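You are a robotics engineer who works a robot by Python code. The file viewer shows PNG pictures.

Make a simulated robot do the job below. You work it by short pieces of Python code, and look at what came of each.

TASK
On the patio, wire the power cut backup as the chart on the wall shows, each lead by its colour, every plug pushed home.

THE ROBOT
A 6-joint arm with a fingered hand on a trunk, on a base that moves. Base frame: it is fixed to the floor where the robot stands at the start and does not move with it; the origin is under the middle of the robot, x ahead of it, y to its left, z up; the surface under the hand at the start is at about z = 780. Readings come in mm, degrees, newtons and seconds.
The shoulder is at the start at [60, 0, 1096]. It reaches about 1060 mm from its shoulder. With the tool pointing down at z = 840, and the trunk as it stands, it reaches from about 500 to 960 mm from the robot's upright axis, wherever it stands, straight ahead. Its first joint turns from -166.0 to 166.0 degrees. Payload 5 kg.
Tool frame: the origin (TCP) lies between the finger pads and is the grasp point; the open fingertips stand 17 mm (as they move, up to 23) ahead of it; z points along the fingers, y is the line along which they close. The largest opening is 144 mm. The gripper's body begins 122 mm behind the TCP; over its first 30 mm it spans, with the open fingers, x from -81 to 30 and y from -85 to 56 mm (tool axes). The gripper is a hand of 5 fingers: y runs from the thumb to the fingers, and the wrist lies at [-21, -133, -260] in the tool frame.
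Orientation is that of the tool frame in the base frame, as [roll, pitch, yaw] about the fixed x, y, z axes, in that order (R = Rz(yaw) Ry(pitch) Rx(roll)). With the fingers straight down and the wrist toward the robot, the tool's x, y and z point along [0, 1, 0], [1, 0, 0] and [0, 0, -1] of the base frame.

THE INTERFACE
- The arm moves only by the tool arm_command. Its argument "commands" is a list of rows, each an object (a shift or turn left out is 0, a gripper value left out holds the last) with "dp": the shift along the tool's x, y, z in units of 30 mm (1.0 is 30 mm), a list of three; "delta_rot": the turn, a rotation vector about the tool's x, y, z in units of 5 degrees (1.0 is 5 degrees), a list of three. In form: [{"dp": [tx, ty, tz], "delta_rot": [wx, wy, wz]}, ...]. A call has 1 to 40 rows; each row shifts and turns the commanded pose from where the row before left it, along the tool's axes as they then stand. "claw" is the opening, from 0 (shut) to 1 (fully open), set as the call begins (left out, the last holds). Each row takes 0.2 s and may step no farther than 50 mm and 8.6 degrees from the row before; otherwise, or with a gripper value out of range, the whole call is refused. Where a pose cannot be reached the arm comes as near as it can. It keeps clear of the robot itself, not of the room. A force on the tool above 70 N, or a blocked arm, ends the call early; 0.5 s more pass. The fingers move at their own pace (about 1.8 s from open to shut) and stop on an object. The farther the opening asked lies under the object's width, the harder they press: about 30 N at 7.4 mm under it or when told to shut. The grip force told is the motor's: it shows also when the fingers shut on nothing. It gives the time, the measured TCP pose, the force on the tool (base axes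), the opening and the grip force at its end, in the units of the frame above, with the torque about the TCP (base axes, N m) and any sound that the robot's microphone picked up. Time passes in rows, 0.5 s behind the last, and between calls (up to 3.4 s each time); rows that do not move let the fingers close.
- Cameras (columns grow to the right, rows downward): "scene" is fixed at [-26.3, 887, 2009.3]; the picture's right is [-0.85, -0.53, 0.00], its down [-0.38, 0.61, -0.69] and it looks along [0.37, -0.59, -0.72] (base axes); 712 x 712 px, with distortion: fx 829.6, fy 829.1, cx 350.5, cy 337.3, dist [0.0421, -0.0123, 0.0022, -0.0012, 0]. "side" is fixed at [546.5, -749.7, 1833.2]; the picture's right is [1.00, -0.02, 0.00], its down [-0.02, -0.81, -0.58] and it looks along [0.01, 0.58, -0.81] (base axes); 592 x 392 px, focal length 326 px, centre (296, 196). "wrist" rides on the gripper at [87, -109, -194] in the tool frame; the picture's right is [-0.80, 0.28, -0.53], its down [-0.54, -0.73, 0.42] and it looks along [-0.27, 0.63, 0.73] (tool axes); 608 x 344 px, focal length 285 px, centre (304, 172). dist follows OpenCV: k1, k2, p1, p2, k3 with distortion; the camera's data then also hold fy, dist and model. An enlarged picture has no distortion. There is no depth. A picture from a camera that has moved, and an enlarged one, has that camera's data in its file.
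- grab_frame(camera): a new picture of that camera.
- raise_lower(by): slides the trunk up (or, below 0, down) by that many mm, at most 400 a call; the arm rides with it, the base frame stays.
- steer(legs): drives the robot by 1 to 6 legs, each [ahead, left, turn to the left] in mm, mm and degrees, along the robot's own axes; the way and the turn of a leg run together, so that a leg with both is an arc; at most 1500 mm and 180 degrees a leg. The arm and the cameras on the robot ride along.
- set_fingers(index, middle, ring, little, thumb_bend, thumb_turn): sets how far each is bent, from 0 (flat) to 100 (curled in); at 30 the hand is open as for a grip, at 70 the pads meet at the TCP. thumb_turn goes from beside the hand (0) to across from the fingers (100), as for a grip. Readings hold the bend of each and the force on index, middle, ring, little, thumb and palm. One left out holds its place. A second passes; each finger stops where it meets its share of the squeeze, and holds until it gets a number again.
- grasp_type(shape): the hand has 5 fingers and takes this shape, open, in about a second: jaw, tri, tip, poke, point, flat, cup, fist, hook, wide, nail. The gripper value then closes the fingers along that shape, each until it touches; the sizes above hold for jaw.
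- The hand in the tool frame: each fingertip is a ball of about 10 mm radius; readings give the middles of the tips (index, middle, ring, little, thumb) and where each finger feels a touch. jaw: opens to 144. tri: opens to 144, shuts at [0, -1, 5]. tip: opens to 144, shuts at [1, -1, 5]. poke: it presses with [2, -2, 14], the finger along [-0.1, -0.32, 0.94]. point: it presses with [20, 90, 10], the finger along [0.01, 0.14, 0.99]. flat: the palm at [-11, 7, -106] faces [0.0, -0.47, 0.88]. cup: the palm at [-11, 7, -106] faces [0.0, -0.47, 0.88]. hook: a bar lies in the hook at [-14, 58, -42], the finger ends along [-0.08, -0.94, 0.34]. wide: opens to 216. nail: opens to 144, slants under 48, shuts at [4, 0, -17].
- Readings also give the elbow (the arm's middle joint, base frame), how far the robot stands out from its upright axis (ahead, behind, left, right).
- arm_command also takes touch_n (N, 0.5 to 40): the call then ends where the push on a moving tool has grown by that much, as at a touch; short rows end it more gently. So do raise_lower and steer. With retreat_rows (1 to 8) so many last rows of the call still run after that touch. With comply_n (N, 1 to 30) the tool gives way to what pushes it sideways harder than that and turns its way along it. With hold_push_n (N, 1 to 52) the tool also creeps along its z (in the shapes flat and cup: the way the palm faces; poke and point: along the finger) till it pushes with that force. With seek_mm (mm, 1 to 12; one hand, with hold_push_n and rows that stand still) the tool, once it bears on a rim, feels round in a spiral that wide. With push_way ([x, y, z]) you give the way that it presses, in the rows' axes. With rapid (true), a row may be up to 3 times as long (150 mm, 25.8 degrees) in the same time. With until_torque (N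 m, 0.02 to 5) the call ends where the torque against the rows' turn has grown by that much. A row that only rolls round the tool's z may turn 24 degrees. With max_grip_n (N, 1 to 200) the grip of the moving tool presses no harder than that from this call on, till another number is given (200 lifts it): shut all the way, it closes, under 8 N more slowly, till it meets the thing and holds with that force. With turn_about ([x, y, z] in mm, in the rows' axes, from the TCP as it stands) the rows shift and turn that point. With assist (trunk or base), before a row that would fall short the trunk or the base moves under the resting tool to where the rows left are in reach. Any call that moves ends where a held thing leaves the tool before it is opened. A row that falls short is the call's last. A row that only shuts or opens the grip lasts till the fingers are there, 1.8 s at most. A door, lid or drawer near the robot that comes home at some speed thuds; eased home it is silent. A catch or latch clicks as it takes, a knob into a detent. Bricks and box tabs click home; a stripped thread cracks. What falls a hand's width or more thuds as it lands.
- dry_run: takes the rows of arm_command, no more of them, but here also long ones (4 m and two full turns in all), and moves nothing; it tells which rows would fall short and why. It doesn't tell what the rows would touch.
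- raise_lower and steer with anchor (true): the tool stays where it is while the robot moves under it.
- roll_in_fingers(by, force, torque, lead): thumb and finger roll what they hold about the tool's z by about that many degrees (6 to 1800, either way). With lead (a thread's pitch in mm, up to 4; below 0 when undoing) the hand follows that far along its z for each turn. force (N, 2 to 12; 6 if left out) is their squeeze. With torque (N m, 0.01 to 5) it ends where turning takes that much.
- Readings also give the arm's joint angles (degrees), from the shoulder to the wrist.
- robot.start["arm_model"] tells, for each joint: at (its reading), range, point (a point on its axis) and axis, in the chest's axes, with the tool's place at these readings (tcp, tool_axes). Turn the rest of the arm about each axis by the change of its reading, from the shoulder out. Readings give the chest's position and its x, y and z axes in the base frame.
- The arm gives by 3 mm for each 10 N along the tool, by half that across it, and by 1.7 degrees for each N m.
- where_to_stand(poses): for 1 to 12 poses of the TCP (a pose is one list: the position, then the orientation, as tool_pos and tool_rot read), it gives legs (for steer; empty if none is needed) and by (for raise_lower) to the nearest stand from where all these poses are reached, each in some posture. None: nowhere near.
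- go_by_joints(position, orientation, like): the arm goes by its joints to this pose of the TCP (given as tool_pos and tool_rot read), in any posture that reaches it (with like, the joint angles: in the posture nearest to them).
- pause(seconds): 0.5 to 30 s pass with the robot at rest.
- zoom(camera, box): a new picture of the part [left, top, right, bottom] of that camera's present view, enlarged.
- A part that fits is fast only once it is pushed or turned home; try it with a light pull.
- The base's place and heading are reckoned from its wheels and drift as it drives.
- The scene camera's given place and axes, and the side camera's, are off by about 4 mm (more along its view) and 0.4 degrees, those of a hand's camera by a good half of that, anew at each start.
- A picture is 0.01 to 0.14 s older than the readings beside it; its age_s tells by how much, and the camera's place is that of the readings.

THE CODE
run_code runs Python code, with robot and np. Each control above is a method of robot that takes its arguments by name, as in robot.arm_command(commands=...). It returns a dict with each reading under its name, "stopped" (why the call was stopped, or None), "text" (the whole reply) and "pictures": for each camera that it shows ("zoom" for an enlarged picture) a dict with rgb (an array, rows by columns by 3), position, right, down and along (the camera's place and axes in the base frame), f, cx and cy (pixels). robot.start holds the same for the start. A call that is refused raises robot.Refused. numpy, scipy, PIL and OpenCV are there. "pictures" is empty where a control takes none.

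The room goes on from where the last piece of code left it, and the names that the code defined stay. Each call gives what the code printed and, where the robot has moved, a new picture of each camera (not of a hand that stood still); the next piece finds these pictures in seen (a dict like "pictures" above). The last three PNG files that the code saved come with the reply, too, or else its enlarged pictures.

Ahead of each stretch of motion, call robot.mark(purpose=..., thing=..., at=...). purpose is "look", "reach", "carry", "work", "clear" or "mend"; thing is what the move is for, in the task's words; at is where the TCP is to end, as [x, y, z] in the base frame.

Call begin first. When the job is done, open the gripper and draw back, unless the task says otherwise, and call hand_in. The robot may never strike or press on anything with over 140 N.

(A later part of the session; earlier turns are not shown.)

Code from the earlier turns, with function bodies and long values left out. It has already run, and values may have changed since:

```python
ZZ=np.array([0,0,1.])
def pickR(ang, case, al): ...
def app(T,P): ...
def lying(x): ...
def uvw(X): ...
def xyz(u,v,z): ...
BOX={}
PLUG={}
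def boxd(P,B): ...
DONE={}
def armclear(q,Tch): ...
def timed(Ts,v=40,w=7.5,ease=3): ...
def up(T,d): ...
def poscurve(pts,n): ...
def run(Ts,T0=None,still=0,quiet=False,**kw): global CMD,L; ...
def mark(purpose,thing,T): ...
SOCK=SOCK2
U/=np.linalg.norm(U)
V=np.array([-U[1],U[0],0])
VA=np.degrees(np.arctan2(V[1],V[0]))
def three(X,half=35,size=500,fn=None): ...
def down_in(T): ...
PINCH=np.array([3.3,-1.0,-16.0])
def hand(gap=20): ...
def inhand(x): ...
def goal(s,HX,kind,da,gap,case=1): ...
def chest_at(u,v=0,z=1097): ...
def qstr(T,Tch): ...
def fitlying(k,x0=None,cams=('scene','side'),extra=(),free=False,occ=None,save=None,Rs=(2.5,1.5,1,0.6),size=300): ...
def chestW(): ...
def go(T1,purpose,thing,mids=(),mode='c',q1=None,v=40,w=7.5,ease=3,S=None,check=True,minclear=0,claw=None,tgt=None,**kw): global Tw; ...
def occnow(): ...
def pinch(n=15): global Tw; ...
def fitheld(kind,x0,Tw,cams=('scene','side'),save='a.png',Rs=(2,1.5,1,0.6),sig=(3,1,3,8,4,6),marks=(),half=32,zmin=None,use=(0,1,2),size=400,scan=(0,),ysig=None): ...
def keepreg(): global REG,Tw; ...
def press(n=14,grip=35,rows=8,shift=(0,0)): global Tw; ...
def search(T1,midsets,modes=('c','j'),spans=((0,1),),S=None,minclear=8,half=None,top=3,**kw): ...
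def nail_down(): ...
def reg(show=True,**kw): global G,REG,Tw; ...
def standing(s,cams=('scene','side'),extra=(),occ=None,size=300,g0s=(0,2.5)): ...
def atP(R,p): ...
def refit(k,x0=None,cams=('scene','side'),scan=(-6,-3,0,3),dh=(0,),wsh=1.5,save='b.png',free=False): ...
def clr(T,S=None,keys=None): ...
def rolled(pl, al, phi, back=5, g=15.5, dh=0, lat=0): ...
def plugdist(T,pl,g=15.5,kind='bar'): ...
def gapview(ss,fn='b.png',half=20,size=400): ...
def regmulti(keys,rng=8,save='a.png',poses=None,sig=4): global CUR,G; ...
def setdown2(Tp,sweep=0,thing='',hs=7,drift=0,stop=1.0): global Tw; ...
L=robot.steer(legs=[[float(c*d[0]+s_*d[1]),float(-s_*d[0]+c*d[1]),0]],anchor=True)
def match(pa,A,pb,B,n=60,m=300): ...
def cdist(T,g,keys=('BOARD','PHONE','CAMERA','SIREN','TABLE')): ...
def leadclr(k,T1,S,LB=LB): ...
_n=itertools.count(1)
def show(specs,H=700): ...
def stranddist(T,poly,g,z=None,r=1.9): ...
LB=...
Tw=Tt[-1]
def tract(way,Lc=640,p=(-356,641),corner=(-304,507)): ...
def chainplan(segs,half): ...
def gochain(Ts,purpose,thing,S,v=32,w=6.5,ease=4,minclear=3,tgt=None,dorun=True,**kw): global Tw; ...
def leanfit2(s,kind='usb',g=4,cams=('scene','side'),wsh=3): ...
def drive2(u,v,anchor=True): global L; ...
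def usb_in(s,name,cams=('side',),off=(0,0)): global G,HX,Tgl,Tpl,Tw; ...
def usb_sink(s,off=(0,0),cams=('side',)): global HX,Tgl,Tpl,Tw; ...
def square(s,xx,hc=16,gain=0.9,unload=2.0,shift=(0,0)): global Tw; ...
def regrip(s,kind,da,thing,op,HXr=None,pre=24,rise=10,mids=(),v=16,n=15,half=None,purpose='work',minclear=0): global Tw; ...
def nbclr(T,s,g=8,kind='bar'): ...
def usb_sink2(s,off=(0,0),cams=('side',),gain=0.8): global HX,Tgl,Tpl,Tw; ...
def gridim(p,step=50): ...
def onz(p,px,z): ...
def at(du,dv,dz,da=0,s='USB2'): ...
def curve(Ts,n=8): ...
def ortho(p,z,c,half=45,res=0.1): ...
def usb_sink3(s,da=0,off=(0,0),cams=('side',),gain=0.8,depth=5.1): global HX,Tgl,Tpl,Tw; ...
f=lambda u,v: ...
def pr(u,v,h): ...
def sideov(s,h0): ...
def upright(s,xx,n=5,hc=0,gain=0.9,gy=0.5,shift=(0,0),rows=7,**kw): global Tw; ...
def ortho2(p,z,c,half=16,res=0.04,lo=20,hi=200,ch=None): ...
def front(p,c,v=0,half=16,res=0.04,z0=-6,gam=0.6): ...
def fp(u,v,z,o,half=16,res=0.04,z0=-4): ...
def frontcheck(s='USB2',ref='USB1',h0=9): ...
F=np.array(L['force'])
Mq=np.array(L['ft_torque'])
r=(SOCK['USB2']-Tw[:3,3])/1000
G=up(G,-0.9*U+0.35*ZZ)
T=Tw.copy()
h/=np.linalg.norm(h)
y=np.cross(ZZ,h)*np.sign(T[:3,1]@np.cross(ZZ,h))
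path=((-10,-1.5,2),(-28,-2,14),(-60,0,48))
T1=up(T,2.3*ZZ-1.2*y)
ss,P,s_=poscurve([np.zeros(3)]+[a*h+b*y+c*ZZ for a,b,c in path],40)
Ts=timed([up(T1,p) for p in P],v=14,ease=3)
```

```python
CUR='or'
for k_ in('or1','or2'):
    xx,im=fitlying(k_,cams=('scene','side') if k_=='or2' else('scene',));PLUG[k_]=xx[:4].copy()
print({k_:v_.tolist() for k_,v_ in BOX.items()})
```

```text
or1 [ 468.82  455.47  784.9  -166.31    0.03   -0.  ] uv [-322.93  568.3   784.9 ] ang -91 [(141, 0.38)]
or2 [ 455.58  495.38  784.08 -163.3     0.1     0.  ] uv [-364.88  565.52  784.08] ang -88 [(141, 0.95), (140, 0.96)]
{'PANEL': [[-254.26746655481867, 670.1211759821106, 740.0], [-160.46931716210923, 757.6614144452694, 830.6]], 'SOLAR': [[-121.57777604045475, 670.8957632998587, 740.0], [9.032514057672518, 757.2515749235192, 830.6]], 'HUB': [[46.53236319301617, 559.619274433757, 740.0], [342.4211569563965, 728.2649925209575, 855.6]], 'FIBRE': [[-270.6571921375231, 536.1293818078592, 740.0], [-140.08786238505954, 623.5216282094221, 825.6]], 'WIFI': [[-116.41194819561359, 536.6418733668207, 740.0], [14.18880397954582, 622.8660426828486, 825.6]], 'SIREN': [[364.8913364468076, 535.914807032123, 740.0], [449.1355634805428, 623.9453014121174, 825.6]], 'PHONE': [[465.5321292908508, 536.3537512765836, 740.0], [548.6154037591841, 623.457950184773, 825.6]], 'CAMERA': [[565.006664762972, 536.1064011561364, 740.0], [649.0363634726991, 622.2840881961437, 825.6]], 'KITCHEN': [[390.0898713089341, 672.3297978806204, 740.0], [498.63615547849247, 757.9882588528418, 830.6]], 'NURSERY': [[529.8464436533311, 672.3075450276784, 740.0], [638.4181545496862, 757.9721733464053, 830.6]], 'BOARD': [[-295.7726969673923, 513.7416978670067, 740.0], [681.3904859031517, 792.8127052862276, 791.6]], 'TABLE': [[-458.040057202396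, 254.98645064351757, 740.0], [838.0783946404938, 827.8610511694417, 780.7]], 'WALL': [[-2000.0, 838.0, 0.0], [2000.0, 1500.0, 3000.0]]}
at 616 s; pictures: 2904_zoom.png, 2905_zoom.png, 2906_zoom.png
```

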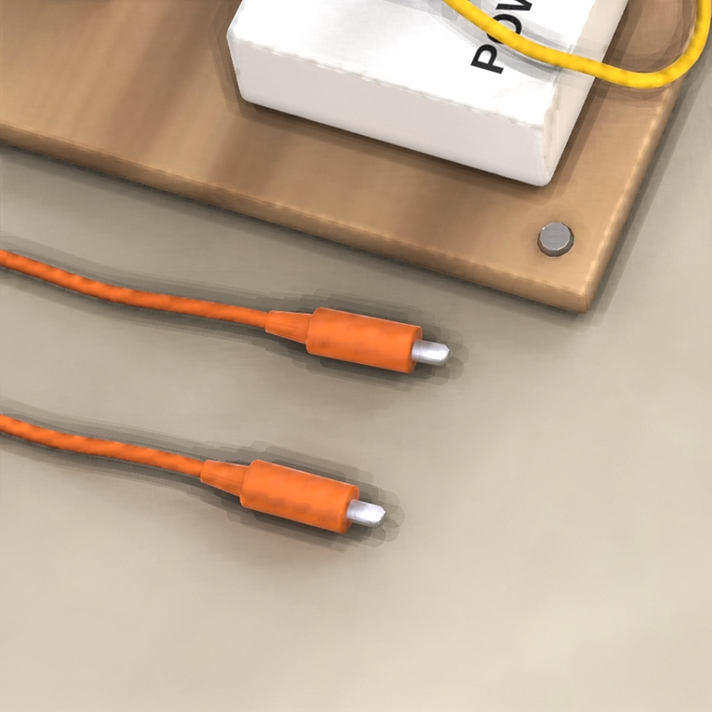

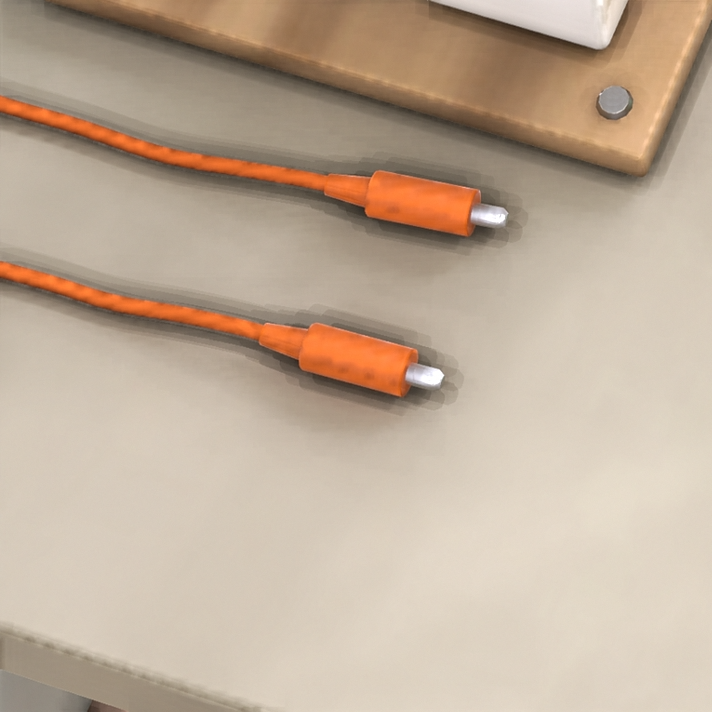

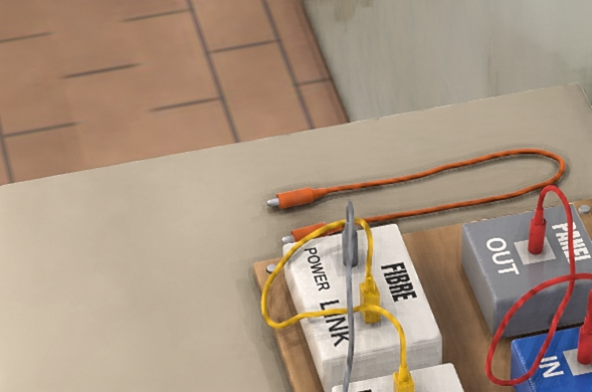

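```python
HXb=np.array([4.3,-0.2,-6.5,22,-2,0])
for s in('SOL_OUT','CHARGE'):
    for da in(-90,-75,-60,-45,-30,-20,-15,-10,-5,0,5,10,15,20,30,45,60):
        T=goal(s,HXb,'bar',da,-9);print(s,da,clr(T,hand(7))[:3])
show([('scene',(170,310,340,480)),('side',(260,105,360,205))],H=850)
```

```text
SOL_OUT -90 [(-15.5, 'FIBRE'), (-11.8, 'plug F_POW'), (-8.2, 'relief F_POW')]
SOL_OUT -75 [(-15.5, 'FIBRE'), (5.7, 'plug F_LINK'), (5.8, 'SOLAR')]
SOL_OUT -60 [(2.7, 'FIBRE'), (4.2, 'relief SOL_IN'), (5.2, 'plug SOL_IN')]
SOL_OUT -45 [(-7.8, 'plug SOL_IN'), (-4.7, 'relief SOL_IN'), (5.8, 'SOLAR')]
SOL_OUT -30 [(-13.4, 'plug SOL_IN'), (-10.9, 'relief SOL_IN'), (2.2, 'relief W_LINK')]
SOL_OUT -20 [(-6.0, 'plug SOL_IN'), (-3.6, 'relief SOL_IN'), (5.3, 'relief W_LINK')]
SOL_OUT -15 [(-2.1, 'plug SOL_IN'), (0.4, 'relief SOL_IN'), (2.5, 'relief W_POW')]
SOL_OUT -10 [(0.1, 'relief W_POW'), (1.8, 'plug SOL_IN'), (4.7, 'relief SOL_IN')]
SOL_OUT -5 [(-3.2, 'relief W_POW'), (5.8, 'SOLAR'), (5.8, 'plug SOL_IN')]
SOL_OUT 0 [(-2.9, 'relief W_POW'), (5.8, 'SOLAR'), (6.6, 'HUB')]
SOL_OUT 5 [(-0.6, 'relief W_POW'), (3.4, 'HUB'), (5.8, 'SOLAR')]
SOL_OUT 10 [(0.8, 'HUB'), (1.6, 'relief W_POW'), (2.4, 'relief 12V')]
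SOL_OUT 15 [(-8.5, 'relief 12V'), (-2.3, 'HUB'), (-0.6, 'plug 12V')]
SOL_OUT 20 [(-17.3, 'HUB'), (-17.3, 'relief 12V'), (-5.3, 'plug 12V')]
SOL_OUT 30 [(-45.5, 'HUB'), (-23.4, 'relief 12V'), (-10.7, 'plug 12V')]
SOL_OUT 45 [(-45.5, 'HUB'), (-5.6, 'plug 12V'), (-3.8, 'relief 12V')]
SOL_OUT 60 [(-45.5, 'HUB'), (5.2, 'plug LAMP1'), (5.8, 'SOLAR')]
CHARGE -90 [(2.1, 'plug F_LINK'), (5.9, 'HUB'), (5.9, 'relief F_LINK')]
CHARGE -75 [(5.9, 'HUB'), (7.7, 'plug 12V'), (11.1, 'relief 12V')]
CHARGE -60 [(-3.1, 'plug 12V'), (-1.3, 'relief 12V'), (5.9, 'HUB')]
CHARGE -45 [(-16.2, 'relief 12V'), (-5.9, 'plug 12V'), (6.0, 'HUB')]
CHARGE -30 [(-9.8, 'relief 12V'), (1.4, 'plug 12V'), (6.2, 'HUB')]
CHARGE -20 [(0.2, 'relief 12V'), (6.3, 'HUB'), (7.1, 'relief 9V')]
CHARGE -15 [(1.7, 'relief 9V'), (4.3, 'plug 9V'), (5.5, 'relief 12V')]
CHARGE -10 [(-3.9, 'relief 9V'), (2.0, 'plug 9V'), (6.1, 'HUB')]
CHARGE -5 [(-9.0, 'relief 9V'), (0.9, 'plug 9V'), (6.0, 'HUB')]
CHARGE 0 [(-11.9, 'relief 9V'), (1.3, 'plug 9V'), (5.9, 'HUB')]
CHARGE 5 [(-11.6, 'relief 9V'), (2.4, 'plug 9V'), (5.9, 'HUB')]
CHARGE 10 [(-10.4, 'relief 9V'), (3.4, 'plug 9V'), (5.9, 'HUB')]
CHARGE 15 [(-6.2, 'relief 9V'), (5.4, 'plug 9V'), (5.9, 'HUB')]
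CHARGE 20 [(-0.5, 'relief 9V'), (4.6, 'relief 12V'), (5.9, 'HUB')]
CHARGE 30 [(-20.3, 'HUB'), (-6.1, 'relief 12V'), (-3.2, 'plug 12V')]
CHARGE 45 [(-20.3, 'HUB'), (-19.3, 'plug USB2'), (-18.3, 'relief USB2')]
CHARGE 60 [(-20.3, 'HUB'), (-17.2, 'plug LAMP2'), (-13.7, 'relief LAMP2')]
at 616 s; pictures: v90.png
```

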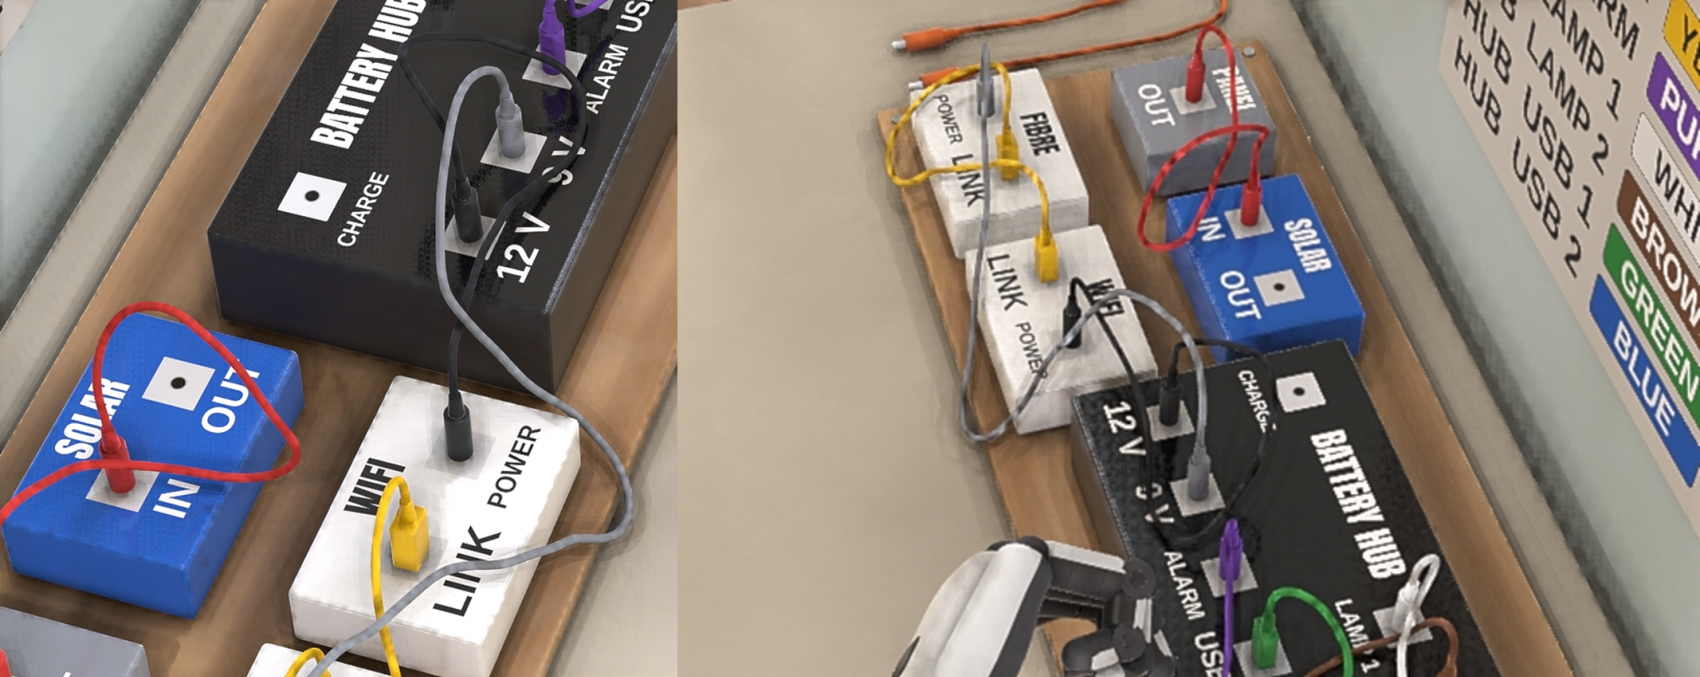

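```python
HXb=np.array([4.3,-0.2,-6.5,22,-2,0]);HXc=HXb.copy();HXc[:3]+=2.2*inhand(HXb)[:3,2]
def who(T,S,key):
    P=uvw(app(T,S[:,:3]));s=uvw(SOCK[key]);B=np.array([s-[3,3,0],s+[3,3,43]]);d=boxd(P,B)-S[:,3];i=d.argmin();return S[i].round(0).tolist(),(P[i]-s).round(0).tolist()
for da in(-12,-10,-8,0,3,5,7,9):
    T=goal('SOL_OUT',HXc,'bar',da,-9);print('SOL_OUT',da,clr(T,hand(7))[:3],who(T,hand(7),'W_POW'))
DONE['SOL_OUT']='or2'
for da in(-100,-90,-85,-80,-75,-70,-65,-20,-18,-15,20,22):
    T=goal('CHARGE',HXc,'bar',da,-9);print('CHARGE',da,clr(T,hand(7))[:3])
DONE.pop('SOL_OUT')
p2=PLUG['or2'];p1=np.r_[xyz(-362,570,784)[:2],784,p2[3]]
PS={'pick2':rolled(p2,26,8,back=7.5),'rakeL':atP(pickR(180+VA,1,12),xyz(-307,565,793)),'rakeR':atP(pickR(VA,1,12),xyz(-307,565,793)),'sol':goal('SOL_OUT',HXc,'bar',6,-9),'ch-17':goal('CHARGE',HXc,'bar',-17,-9),'ch-72':goal('CHARGE',HXc,'bar',-72,-9),'panel':goal('PANEL',HXb,'bar',0,-9)}
for b in((0,0),(-60,-30),(-120,-40),(-60,-100)):
    print(b)
    for k_,T in PS.items(): print('  ',k_,qstr(T,chest_at(*b)))
```

```text
SOL_OUT -12 [(0.2, 'plug SOL_IN'), (3.0, 'relief W_POW'), (3.7, 'relief SOL_IN')] ([4.0, -25.0, -148.0, 27.0], [-6.0, 1.0, 73.0])
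SOL_OUT -10 [(1.8, 'plug SOL_IN'), (2.0, 'relief W_POW'), (5.3, 'relief SOL_IN')] ([8.0, -10.0, -140.0, 26.0], [-16.0, 10.0, 67.0])
SOL_OUT -8 [(0.2, 'relief W_POW'), (3.4, 'plug SOL_IN'), (6.9, 'relief SOL_IN')] ([8.0, -10.0, -140.0, 26.0], [-11.0, 9.0, 67.0])
SOL_OUT 0 [(-0.8, 'relief W_POW'), (7.5, 'HUB'), (8.0, 'SOLAR')] ([8.0, -10.0, -140.0, 26.0], [6.0, 10.0, 67.0])
SOL_OUT 3 [(1.0, 'relief W_POW'), (5.7, 'HUB'), (8.0, 'SOLAR')] ([8.0, -10.0, -140.0, 26.0], [13.0, 10.0, 67.0])
SOL_OUT 5 [(1.3, 'relief W_POW'), (4.6, 'HUB'), (8.0, 'SOLAR')] ([8.0, 5.0, -133.0, 24.0], [2.0, 16.0, 65.0])
SOL_OUT 7 [(1.6, 'relief W_POW'), (3.6, 'HUB'), (8.0, 'SOLAR')] ([8.0, 5.0, -133.0, 24.0], [6.0, 16.0, 65.0])
SOL_OUT 9 [(2.6, 'HUB'), (2.6, 'relief W_POW'), (5.3, 'relief 12V')] ([8.0, 5.0, -133.0, 24.0], [10.0, 17.0, 65.0])
CHARGE -100 [(4.0, 'plug F_LINK'), (6.1, 'relief F_LINK'), (8.1, 'HUB')]
CHARGE -90 [(2.9, 'plug F_LINK'), (5.9, 'relief F_LINK'), (8.1, 'HUB')]
CHARGE -85 [(8.1, 'HUB'), (12.3, 'WIFI'), (13.8, 'plug 12V')]
CHARGE -80 [(8.1, 'HUB'), (11.0, 'plug 12V'), (11.9, 'WIFI')]
CHARGE -75 [(7.7, 'plug 12V'), (8.1, 'HUB'), (11.1, 'relief 12V')]
CHARGE -70 [(4.4, 'plug 12V'), (7.4, 'relief 12V'), (8.1, 'HUB')]
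CHARGE -65 [(1.2, 'plug 12V'), (3.2, 'relief 12V'), (8.1, 'HUB')]
CHARGE -20 [(1.3, 'relief 12V'), (7.1, 'relief 9V'), (8.4, 'HUB')]
CHARGE -18 [(3.2, 'relief 12V'), (4.8, 'relief 9V'), (7.4, 'plug 9V')]
CHARGE -15 [(1.8, 'relief 9V'), (5.8, 'plug 9V'), (6.4, 'relief 12V')]
CHARGE 20 [(1.0, 'relief 9V'), (4.7, 'relief 12V'), (7.5, 'plug 12V')]
CHARGE 22 [(2.1, 'HUB'), (2.4, 'relief 12V'), (3.2, 'relief 9V')]
(0, 0)
   pick2 [-38, 66, 56, 13, 86, -100] / [-38, 66, 56, -117, -86, 130] self14 arm80
   rakeL [-33, 50, 85, 32, 64, -119] / [-33, 50, 85, -113, -64, 96] self52 arm146
   rakeR [-61, 52, 82, -59, 86, 134] / [-61, 52, 82, 171, -86, 4]x self122 arm194
   sol [1, 43, 114, 90, 76, 106] / [1, 43, 114, -47, -76, -32] self129 arm66
   ch-17 [5, 35, 127, 113, 72, 99] / [5, 35, 127, -27, -72, -41] self133 arm129
   ch-72 [-28, 38, 119, -145, 69, 67] / [-28, 38, 119, 73, -69, -75] self137 arm115
   panel [-25, 42, 119, 128, 67, 98] / [-25, 42, 119, -15, -67, -45] self137 arm89
(-60, -30)
   pick2 [-33, 67, 54, 9, 91, -105] / [-33, 67, 54, -117, -91, 129] self7 arm80
   rakeL [-26, 52, 82, 28, 69, -123] / [-27, 52, 82, -114, -69, 96] self46 arm146
   rakeR [-55, 50, 87, -60, 80, 134] / [-55, 50, 87, 165, -80, -1]x self127 arm194
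   sol [6, 47, 105, 82, 77, 111] / [6, 47, 105, -55, -77, -25] self128 arm66
   ch-17 [11, 39, 118, 105, 70, 106] / [11, 39, 118, -36, -70, -36] self135 arm129
   ch-72 [-20, 40, 115, -151, 65, 69] / [-20, 40, 115, 64, -65, -75] self141 arm115
   panel [-17, 44, 114, 118, 67, 102] / [-17, 44, 114, -25, -67, -41] self138 arm89
(-120, -40)
   pick2 [-28, 66, 56, 7, 93, -110] / [-28, 66, 56, -118, -93, 125] self4 arm80
   rakeL [-21, 52, 82, 24, 73, -127] / [-21, 52, 82, -115, -73, 93] self44 arm146
   rakeR [-50, 46, 93, -62, 74, 135] / [-50, 46, 93, 159, -74, -3] self133 arm194
   sol [12, 50, 98, 75, 79, 115] / [12, 50, 98, -61, -79, -20] self126 arm66
   ch-17 [17, 42, 111, 97, 70, 111] / [17, 42, 111, -44, -70, -30] self135 arm129
   ch-72 [-13, 41, 114, -158, 62, 73] / [-13, 41, 114, 55, -62, -74] self144 arm115
   panel [-10, 45, 112, 109, 68, 105] / [-10, 45, 112, -33, -68, -37] self136 arm89
(-60, -100)
   pick2 none
   rakeL [-25, 63, 61, 20, 79, -119] / [-25, 63, 62, -115, -79, 106] self29 arm146
   rakeR [-51, 57, 72, -62, 85, 125] / [-51, 57, 72, 167, -85, -6]x self121 arm194
   sol [4, 54, 91, 82, 73, 121] / [4, 54, 91, -57, -73, -19] self133 arm66
   ch-17 [7, 44, 106, 107, 64, 113] / [7, 44, 106, -39, -64, -32] self141 arm129
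   ch-72 [-20, 46, 102, -146, 59, 65] / [-20, 46, 102, 65, -59, -84] self148 arm115
   panel [-17, 50, 101, 116, 60, 112] / [-17, 50, 101, -32, -60, -36] self144 arm89
at 616 s; pictures: none, as the robot has not moved
```

```python
for b in((40,0),(80,0),(40,20),(-20,10)):
    print(b)
    for k_ in('pick2','rakeL','sol','ch-17','ch-72','panel'): print('  ',k_,qstr(PS[k_],chest_at(*b)).split(' / ')[-1])
for phi in(0,4,6,8,10):
    T=rolled(p2,26,phi,back=7.5);print(phi,plugdist(T,p2,15.5),plugdist(T,PLUG['or1'],15.5),plugdist(T,PLUG['or1'],7),clr(T,hand(15))[:3],qstr(T,chest_at(0,0)).split(' / ')[-1])
```

```text
(40, 0)
   pick2 [-41, 70, 49, -116, -87, 135] self14 arm80
   rakeL [-36, 52, 82, -113, -63, 99] self51 arm146
   sol [-4, 43, 116, -42, -74, -34] self130 arm66
   ch-17 [-1, 34, 129, -21, -71, -44] self133 arm129
   ch-72 [-33, 39, 117, 79, -71, -77] self136 arm115
   panel [-30, 43, 117, -10, -65, -47] self140 arm89
(80, 0)
   pick2 [-44, 75, 39, -115, -90, 141] self13 arm80
   rakeL [-39, 54, 78, -113, -62, 103] self51 arm146
   sol [-9, 42, 117, -38, -73, -36] self132 arm66
   ch-17 [-7, 34, 130, -14, -71, -46] self134 arm129
   ch-72 [-38, 40, 114, 85, -72, -79] self135 arm115
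   panel [-35, 44, 115, -6, -63, -49] self142 arm89
(40, 20)
   pick2 [-42, 66, 57, -117, -83, 131] self19 arm80
   rakeL [-37, 49, 87, -112, -61, 96] self55 arm146
   sol [-4, 41, 120, -41, -76, -36] self129 arm66
   ch-17 [0, 33, 132, -20, -73, -44] self131 arm129
   ch-72 [-34, 38, 120, 80, -72, -74] self134 arm115
   panel [-31, 41, 120, -8, -67, -48] self137 arm89
(-20, 10)
   pick2 [-37, 63, 63, -117, -84, 126] self17 arm80
   rakeL [-31, 48, 89, -113, -64, 93] self54 arm146
   sol [3, 43, 115, -49, -77, -32] self127 arm66
   ch-17 [8, 35, 128, -30, -73, -40] self132 arm129
   ch-72 [-26, 37, 122, 70, -70, -73] self136 arm115
   panel [-23, 41, 121, -17, -69, -45] self135 arm89
0 3.4 -4.5 -5.3 [(-1.1, 'TABLE'), (7.7, 'BOARD'), (26.3, 'FIBRE')] [-36, 66, 59, -109, -86, 121] self14 arm79
4 3.8 -1.2 -2.2 [(-1.9, 'TABLE'), (9.9, 'BOARD'), (29.7, 'FIBRE')] [-37, 66, 58, -113, -86, 125] self14 arm80
6 4.2 0.4 -0.4 [(-2.1, 'TABLE'), (11.3, 'BOARD'), (31.1, 'FIBRE')] [-38, 66, 57, -115, -86, 128] self14 arm80
8 4.4 2.6 1.7 [(-1.7, 'TABLE'), (13.2, 'BOARD'), (32.6, 'FIBRE')] [-38, 66, 56, -117, -86, 130] self14 arm80
10 3.9 5.4 4.5 [(-0.7, 'TABLE'), (15.5, 'BOARD'), (33.7, 'FIBRE')] [-39, 66, 55, -118, -86, 132] self14 arm80
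at 616 s; pictures: none, as the robot has not moved
```

```python
c0=uvw(L['chest position']);dB=(-10-c0[0])*U+(8-c0[1])*V;print(c0,uvw(dB))
Tp=rolled(p2,26,8.5,back=7.5);Tpre=up(Tp,150*ZZ-dB);print(uvw(app(Tpre,PINCH)))
LB3={'hubtop':np.array([[50,570,780],[330,700,946]]),'front':np.array([[280,470,780],[420,600,890]]),'left':np.array([[-260,500,780],[60,625,925]]),'red':LB['red']}
k=search(Tpre,[[xyz(200,440,945)],[xyz(230,420,950)],[xyz(150,400,960)]],modes=('j',),S=hand(15),minclear=8,lift=(0,0,0),pre=(0,0,0),half=-1)
leadclr(k,Tpre,hand(15),LB3)
S=hand(15)
for nm,B in LB3.items(): print(nm,[int((boxd(uvw(app(up(Tpre,t*dB),S[:,:3])),B)-S[:,3]).min()) for t in np.linspace(0,1,11)])
print([clr(up(Tpre,t*dB),S)[0] for t in np.linspace(0,1,6)])
q=k['q1'];print([round(armclear(q,up(chestW(),t*dB))) for t in np.linspace(0,1,6)])
```

```text
[ 300.47 -228.2  1098.6 ] [-310.47  236.2     0.  ]
[-54.7  336.81 942.73]
666 mids 0 j  {'ok': True, 'q': [-38, 50, 63, -114, -96, 140], 'marg': 30, 'jump': 4, 'clear': (62.5, 'relief USB2', (3, 16, -15)), 'arm': 190, 'selfc': 2, 'rot': 121, 'jt': 392, 'mid': (85.0, 'HUB')}
675 mids 2 j  {'ok': True, 'q': [-38, 50, 63, -114, -96, 140], 'marg': 28, 'jump': 4, 'clear': (62.5, 'relief USB2', (3, 16, -15)), 'arm': 190, 'selfc': 2, 'rot': 121, 'jt': 401, 'mid': (92.2, 'HUB')}
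688 mids 1 j  {'ok': True, 'q': [-38, 50, 63, -114, -96, 140], 'marg': 27, 'jump': 4, 'clear': (62.5, 'relief USB2', (3, 16, -15)), 'arm': 190, 'selfc': 2, 'rot': 123, 'jt': 410, 'mid': (94.0, 'HUB')}
305,535,916 ψ97 τ-66 e5 | 273,499,930 ψ99 τ-59 e13 | 236,466,941 ψ101 τ-48 e22 | 189,432,944 ψ100 τ-28 e29 | 141,405,944 ψ98 τ-4 e27 | 80,378,944 ψ100 τ14 e16 | 19,357,944 ψ103 τ23 e3 | -54,336,942 ψ106 τ26 e-8
hubtop [21, 35, 49, 62, 75, 88, 100, 103, 104, 103, 102, 101, 101, 103, 107, 110, 114, 118, 130, 147]
front [12, 16, 19, 21, 23, 26, 31, 41, 55, 71, 89, 106, 124, 142, 163, 183, 207, 234, 263, 293]
left [167, 158, 150, 144, 140, 137, 130, 122, 115, 109, 105, 97, 81, 63, 55, 55, 58, 62, 66, 71]
red [301, 299, 298, 298, 297, 294, 291, 288, 285, 282, 271, 254, 238, 225, 215, 205, 197, 195, 195, 199]
hubtop [156, 157, 165, 176, 193, 214, 239, 264, 289, 315, 340]
front [306, 327, 350, 376, 404, 433, 459, 486, 515, 544, 575]
left [74, 53, 32, 14, 9, 9, 11, 10, 16, 28, 52]
red [202, 181, 160, 140, 120, 103, 94, 85, 91, 101, 108]
[(148.6, 'TABLE'), (130.6, 'FIBRE'), (95.0, 'relief F_POW'), (75.2, 'relief F_POW'), (87.7, 'relief F_POW'), (82.6, 'WALL')]
[274, 269, 222, 175, 128, 80]
at 616 s; pictures: none, as the robot has not moved
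```

```python
Tpre=up(rolled(p2,12,5,back=7.5),155*ZZ-dB-10*V)
k=search(Tpre,[[xyz(200,440,948)]],modes=('j',),S=hand(15),minclear=8,lift=(0,0,0),pre=(0,0,0),half=-1)
leadclr(k,Tpre,hand(15),LB3)
for nm,B in LB3.items(): print(nm,[int((boxd(uvw(app(up(Tpre,t*dB),S[:,:3])),B)-S[:,3]).min()) for t in np.linspace(0,1,11)])
ok=go(Tpre,'reach','orange lead, outer plug',S=hand(15),minclear=8,v=40,w=7,ease=4,tgt=Tp,claw=15,**k)
if ok:
    drive2(-10,8,anchor=False)
    print(uvw(app(Tw,PINCH)),L['stopped'])
```

```text
553 mids 0 j  {'ok': True, 'q': [-39, 37, 81, -120, -76, 120], 'marg': 29, 'jump': 3, 'clear': (62.5, 'relief USB2', (3, 16, -15)), 'arm': 190, 'selfc': 30, 'rot': 97, 'jt': 335, 'mid': (86.4, 'HUB')}
305,535,916 ψ97 τ-66 e5 | 273,500,931 ψ99 τ-59 e11 | 235,466,943 ψ101 τ-49 e17 | 188,432,947 ψ102 τ-32 e22 | 140,403,947 ψ101 τ-15 e20 | 79,374,947 ψ101 τ1 e12 | 19,350,947 ψ103 τ9 e3 | -54,326,945 ψ106 τ12 e-5
hubtop [21, 35, 48, 62, 75, 87, 100, 111, 113, 114, 115, 116, 117, 120, 124, 129, 140, 154, 169, 185]
front [12, 17, 21, 25, 28, 32, 37, 46, 59, 75, 93, 112, 132, 153, 175, 198, 222, 247, 272, 298]
left [167, 157, 149, 142, 138, 134, 128, 120, 113, 108, 105, 102, 93, 81, 76, 77, 79, 83, 88, 95]
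red [301, 299, 298, 297, 296, 293, 290, 287, 284, 281, 273, 260, 248, 237, 228, 223, 222, 224, 230, 237]
hubtop [194, 192, 194, 200, 210, 226, 245, 267, 292, 317, 342]
front [311, 330, 352, 377, 404, 433, 460, 485, 511, 538, 566]
left [98, 77, 57, 41, 32, 28, 26, 13, 17, 29, 52]
red [240, 217, 195, 172, 149, 128, 113, 104, 106, 113, 116]
18 {'ok': True, 'q': [-39, 37, 81, -120, -76, 120], 'marg': 29, 'jump': 2, 'clear': (62.5, 'relief USB2', (3, 16, -15)), 'arm': 190, 'selfc': 30, 'rot': 97, 'jt': 335, 'mid': (88.8, 'HUB')}
t620.4 pinch[294.  134.9 947.5] psi/tau[106.9  12.2] F[-0.5, -0.7, 0.0] Tq[0.03, -0.01, 0.0] gap16.4 grip0.0 ff[0.0, 0.0, 0.1, 0.1, 0.0] tips[[3.8, 18.0, -16.0], [2.9, -19.7, -17.8]] q[ -39   38   81 -121  -75  120] err[-8.6 -0.3  1.7] [-0.2  0.1  0.2]  {"joints allow a turn about the tool's z of": [50.0, -60.0]}
t622.9 pinch[445.4 505.8 947.9] psi/tau[107.3  12.2] F[0.0, 0.1, -0.2] Tq[0.01, 0.04, -0.03] gap16.4 grip0.2 ff[0.1, 0.1, 0.0, 0.0, 0.0] tips[[3.8, 18.0, -16.0], [2.9, -19.7, -17.8]] q[ -39   38   80 -121  -76  120]  
[5.6, 18.6, 0.3] [ -16.39   13.25 1097.9 ]
[-372.59  571.38  943.51] None
at 623 s; pictures: scene, wrist, side
```

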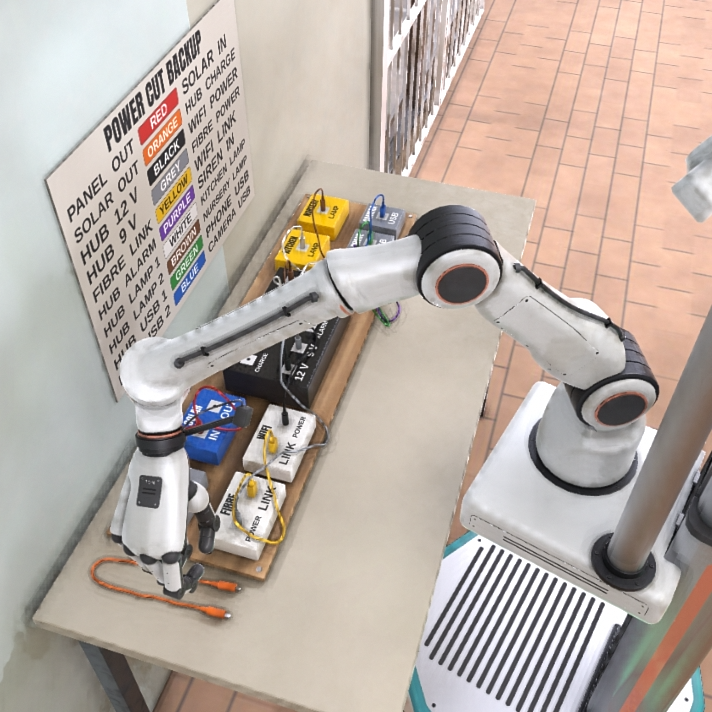

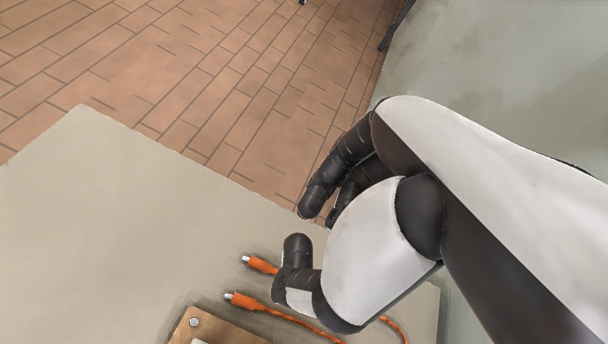

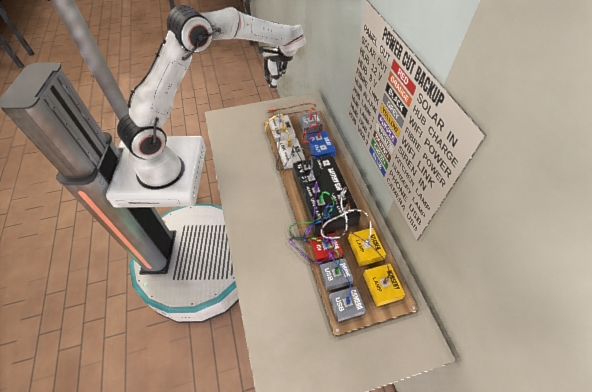

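```python
CUR='or'
xx,im=fitlying('or1',x0=np.r_[xyz(-321.3,567,784)[:2],784,PLUG['or1'][3]+2],cams=('scene',),occ=occnow(),Rs=(3,2,1.5,1,0.6));PLUG['or1']=xx[:4].copy()
regmulti(['or1','or2'],rng=16,save='v%d.png'%next(_n),sig=6)
Th=up(Tp,22)
k=search(Th,[[]],modes=('j','c'),S=hand(15),minclear=8,lift=(0,0,0),pre=(0,0,25),half=-1)
leadclr(k,Th,hand(15),{'left':np.array([[-262,505,780],[60,625,910]]),'red':LB['red']})
```

```text
or1 [ 467.78  452.74  784.91 -159.63    0.08    0.  ] uv [-320.55  566.6   784.91] ang -84 [(141, 0.99)]
or1 [-7.9  5.1] [(155, 0.88)]; or2 [-7.5  5.3] [(124, 0.9)]; 
regmulti [-2.14 -8.97 -1.03 -0.02  0.01 -0.03] res [-0.3 -0.1  0.2  0.1] offset [ 12.77 -11.57  -5.56]
95 mids 0 j  {'ok': True, 'q': [-38, 59, 64, -117, -84, 129], 'marg': 41, 'jump': 0, 'clear': (25.5, 'TABLE', (-62, 24, -57)), 'arm': 80, 'selfc': 15, 'rot': 14, 'jt': 67, 'mid': (53.7, 'FIBRE')}
104 mids 0 c (0, 1) {'ok': True, 'q': [-38, 59, 64, -117, -84, 129], 'marg': 41, 'jump': 1, 'clear': (25.5, 'TABLE', (-62, 24, -57)), 'arm': 80, 'selfc': 15, 'rot': 14, 'jt': 68, 'mid': (53.7, 'FIBRE')}
-364,567,942 ψ106 τ12 e-5 | -364,568,919 ψ106 τ14 e-6 | -364,570,898 ψ106 τ17 e-6 | -365,571,876 ψ106 τ21 e-7 | -365,572,859 ψ106 τ23 e-7 | -365,573,841 ψ106 τ26 e-8 | -365,573,827 ψ106 τ26 e-8 | -365,573,814 ψ106 τ26 e-8
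left [57, 52, 48, 44, 42, 41, 41, 40, 40, 40, 40, 40, 40, 40, 40, 41, 41, 41, 41, 41]
red [112, 109, 107, 104, 102, 99, 97, 95, 94, 92, 87, 82, 78, 74, 71, 68, 64, 61, 59, 56]
at 623 s; pictures: v91.png
```

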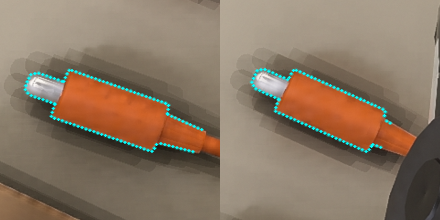

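```python
ok=go(Th,'reach','orange lead, outer plug',S=hand(15),minclear=8,v=26,w=5,ease=3,tgt=Tp,claw=15,**k)
keepreg();regmulti(['or1','or2'],rng=8,save='v%d.png'%next(_n),sig=3)
xx=refit('or2',cams=('scene','side'),scan=(-2,0,2),save='v%d.png'%next(_n))
```

```text
7 {'ok': True, 'q': [-38, 59, 64, -117, -84, 129], 'marg': 41, 'jump': 0, 'clear': (25.5, 'TABLE', (-62, 24, -57)), 'arm': 80, 'selfc': 15, 'rot': 14, 'jt': 67, 'mid': (52.1, 'FIBRE')}
t624.9 pinch[451.5 510.2 820.4] psi/tau[107.5  26.2] F[-0.1, 0.5, 1.6] Tq[-0.04, -0.01, -0.03] gap16.4 grip0.0 ff[0.0, 0.0, 0.1, 0.1, 0.0] tips[[3.8, 18.0, -16.0], [2.9, -19.7, -17.8]] q[ -38   60   64 -117  -85  129] err[-11.3  12.7   5.7] [0.2 0.1 0.8]  {"joints allow a turn about the tool's z of": [50.0, -30.0]}
or1 [2.6 0. ] [(86, 0.47)]; or2 [-0.2 -1.2] [(89, 0.82)]; 
regmulti [-0.8   0.79  0.34  0.    0.   -0.  ] res [-0.  -0.1] offset [ 12.34 -11.15  -5.21]
or2 [ 455.5   495.33  784.18 -163.43    0.07    0.  ] uv [-364.86  565.43  784.18] ang -88 [(116, 0.83), (100, 0.96), (89, 0.81)] [[0.0, 0.0], [0.0, 0.1], [0.1, 0.1]]
at 625 s; pictures: scene, wrist, side, v92.png, v93.png
```

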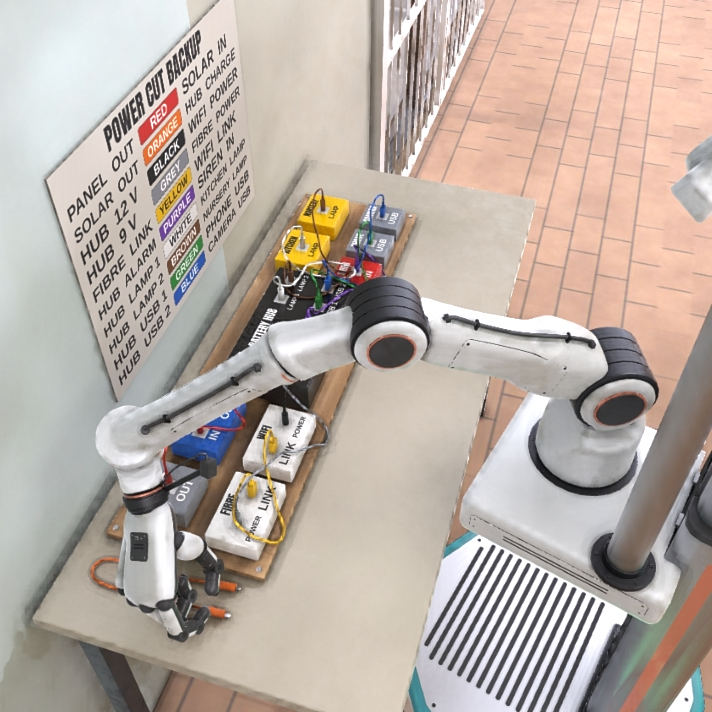

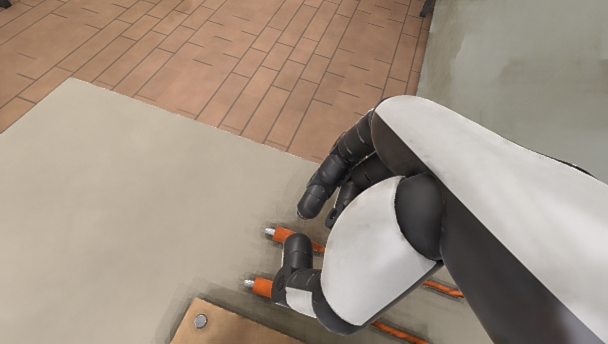

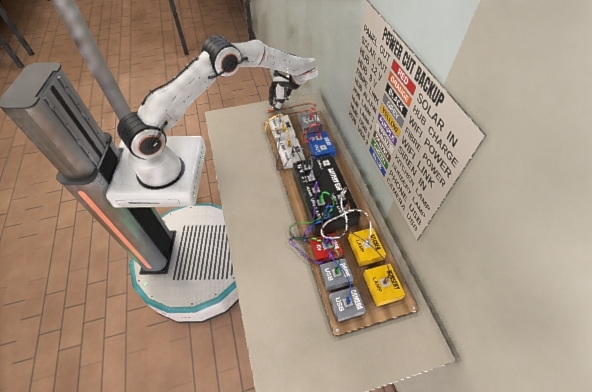

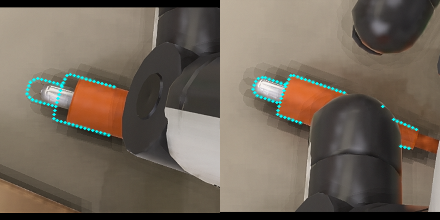

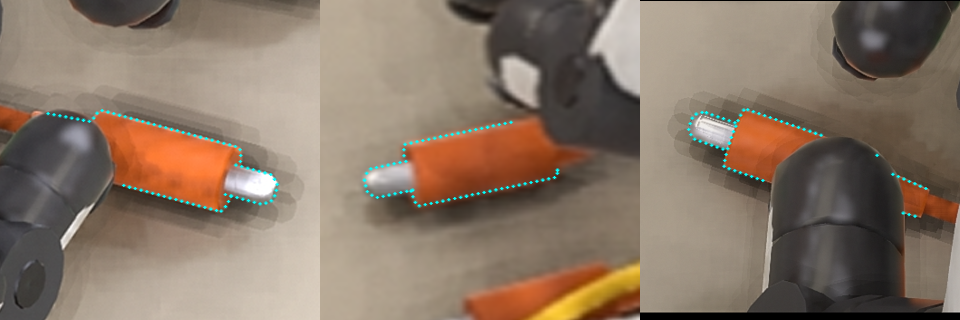

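```python
PLUG['or2']=xx[:4].copy();p2=PLUG['or2'];Tp=rolled(p2,26,8.5,back=7.5)
dz=setdown2(Tp,0,'orange lead, outer plug',hs=6,stop=0.8)
HX0=np.linalg.inv(Tw)@lying(np.r_[p2,0,0]);print(HX0[:3,3])
HX,Tpl=fitheld('bar',np.r_[HX0[:3,3],26,0,0],Tw,half=34,size=420,cams=(),save='v%d.png'%next(_n))
three(app(Tw,PINCH),half=40,size=450,fn='v%d.png'%next(_n));
```

```text
set: F [0.8, 0.0, 0.9] None 
down: dz -2.3 [-0.5, 0.2, -0.4] None (False, False)
[ 7.32  0.48 -7.19]
held [ 6.43  1.56 -5.95 27.7   0.65 -0.  ] back 7.5 [(124, 0.85)] [[0.0, -0.0]]
at 627 s; pictures: scene, wrist, side, v94.png, v95.png
```

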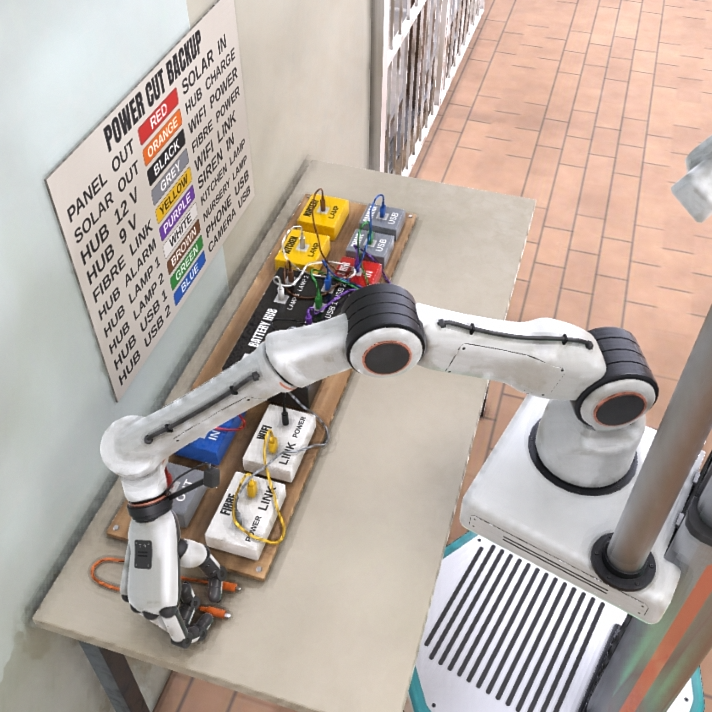

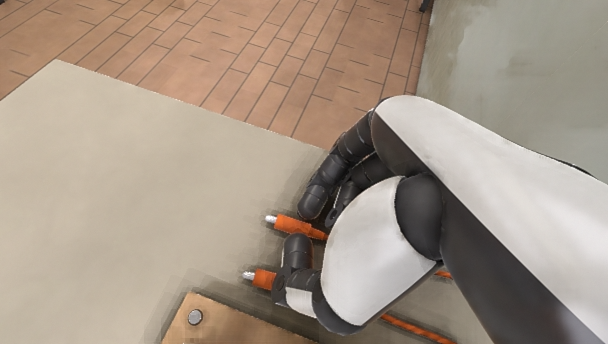

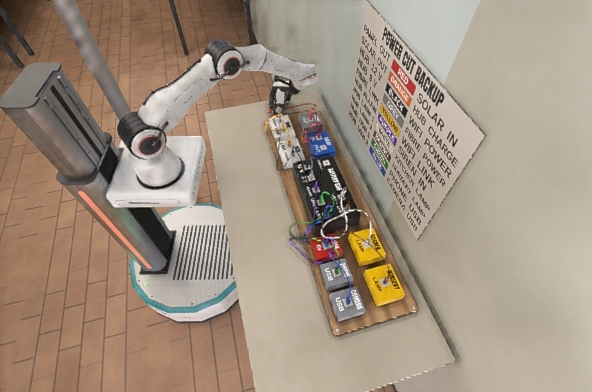

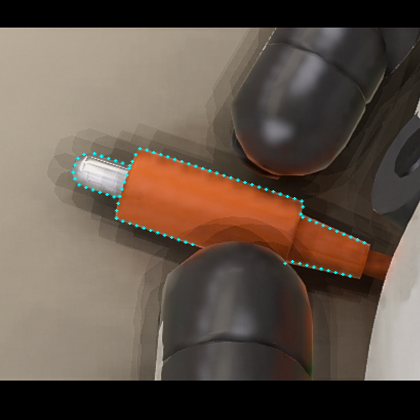

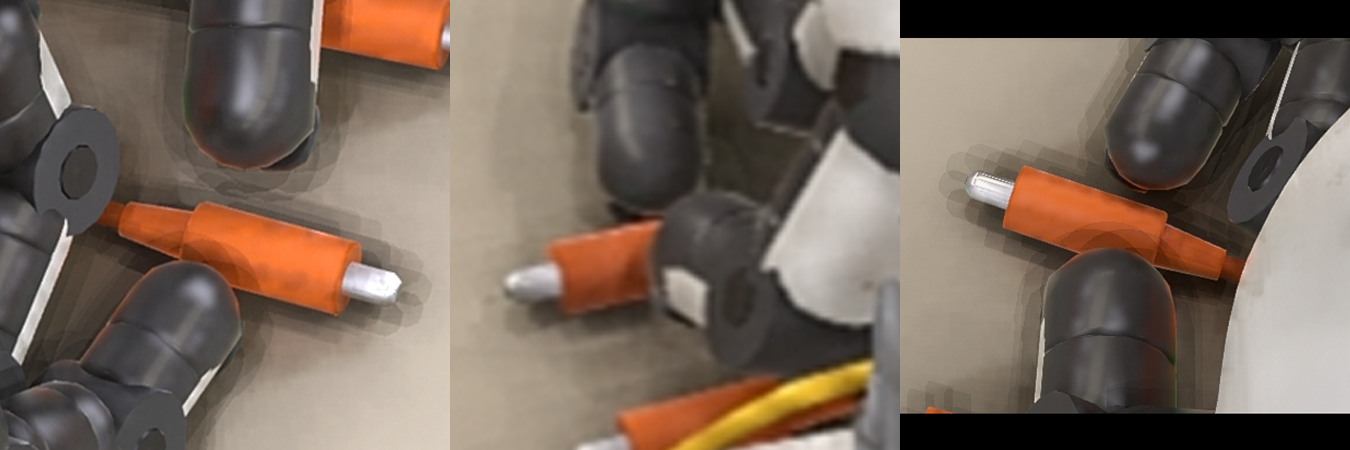

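```python
z0=Tw[2,3];run([Tw]*3,T0=Tw,hold_push_n=3,push_way=down_in(Tw),quiet=True);keepreg();print(z0-Tw[2,3],L['force'],L.get('touch'),nail_down())
if L.get('touch') or L['force'][2]>1.5:
    pinch(15)
    HX,Tpl=fitheld('bar',np.array([6,-0.5,-8,25,-1,0]),Tw,half=30,size=420,cams=(),scan=(-2,0,2),save='v%d.png'%next(_n))
    three(app(Tw,PINCH),half=40,size=450,fn='v%d.png'%next(_n));
```

```text
2.994196343881299 [0.1, 1.3, 2.5] [[-3.6, 21.9, -9.4], None, None, None, None] (True, False)
t630.2 pinch[452.  508.7 792.5] psi/tau[107.1  26.4] F[0.4, -0.2, 4.5] Tq[0.05, 0.01, 0.04] gap4.2 grip14.4 ff[12.5, 0.0, 0.0, 0.0, 11.3] tips[[5.0, 12.1, -16.1], [3.9, -14.3, -18.3]] q[ -38   62   64 -118  -82  126] err[-10.8  10.8   5. ] [0.1 0.1 0.8]  {'mean force': [-0.07, -0.09, 3.01], 'touch': [[1.8, 7.2, -9.1], None, None, None, [2.6, -5.9, -8.8]], "joints allow a turn about the tool's z of": [50.0, -30.0]}
held [ 7.2  -0.35 -6.38 27.47 -0.38  0.  ] back 7.9 [(98, 0.86)] [[0.0, -0.0]]
at 630 s; pictures: scene, wrist, side, v96.png, v97.png
```

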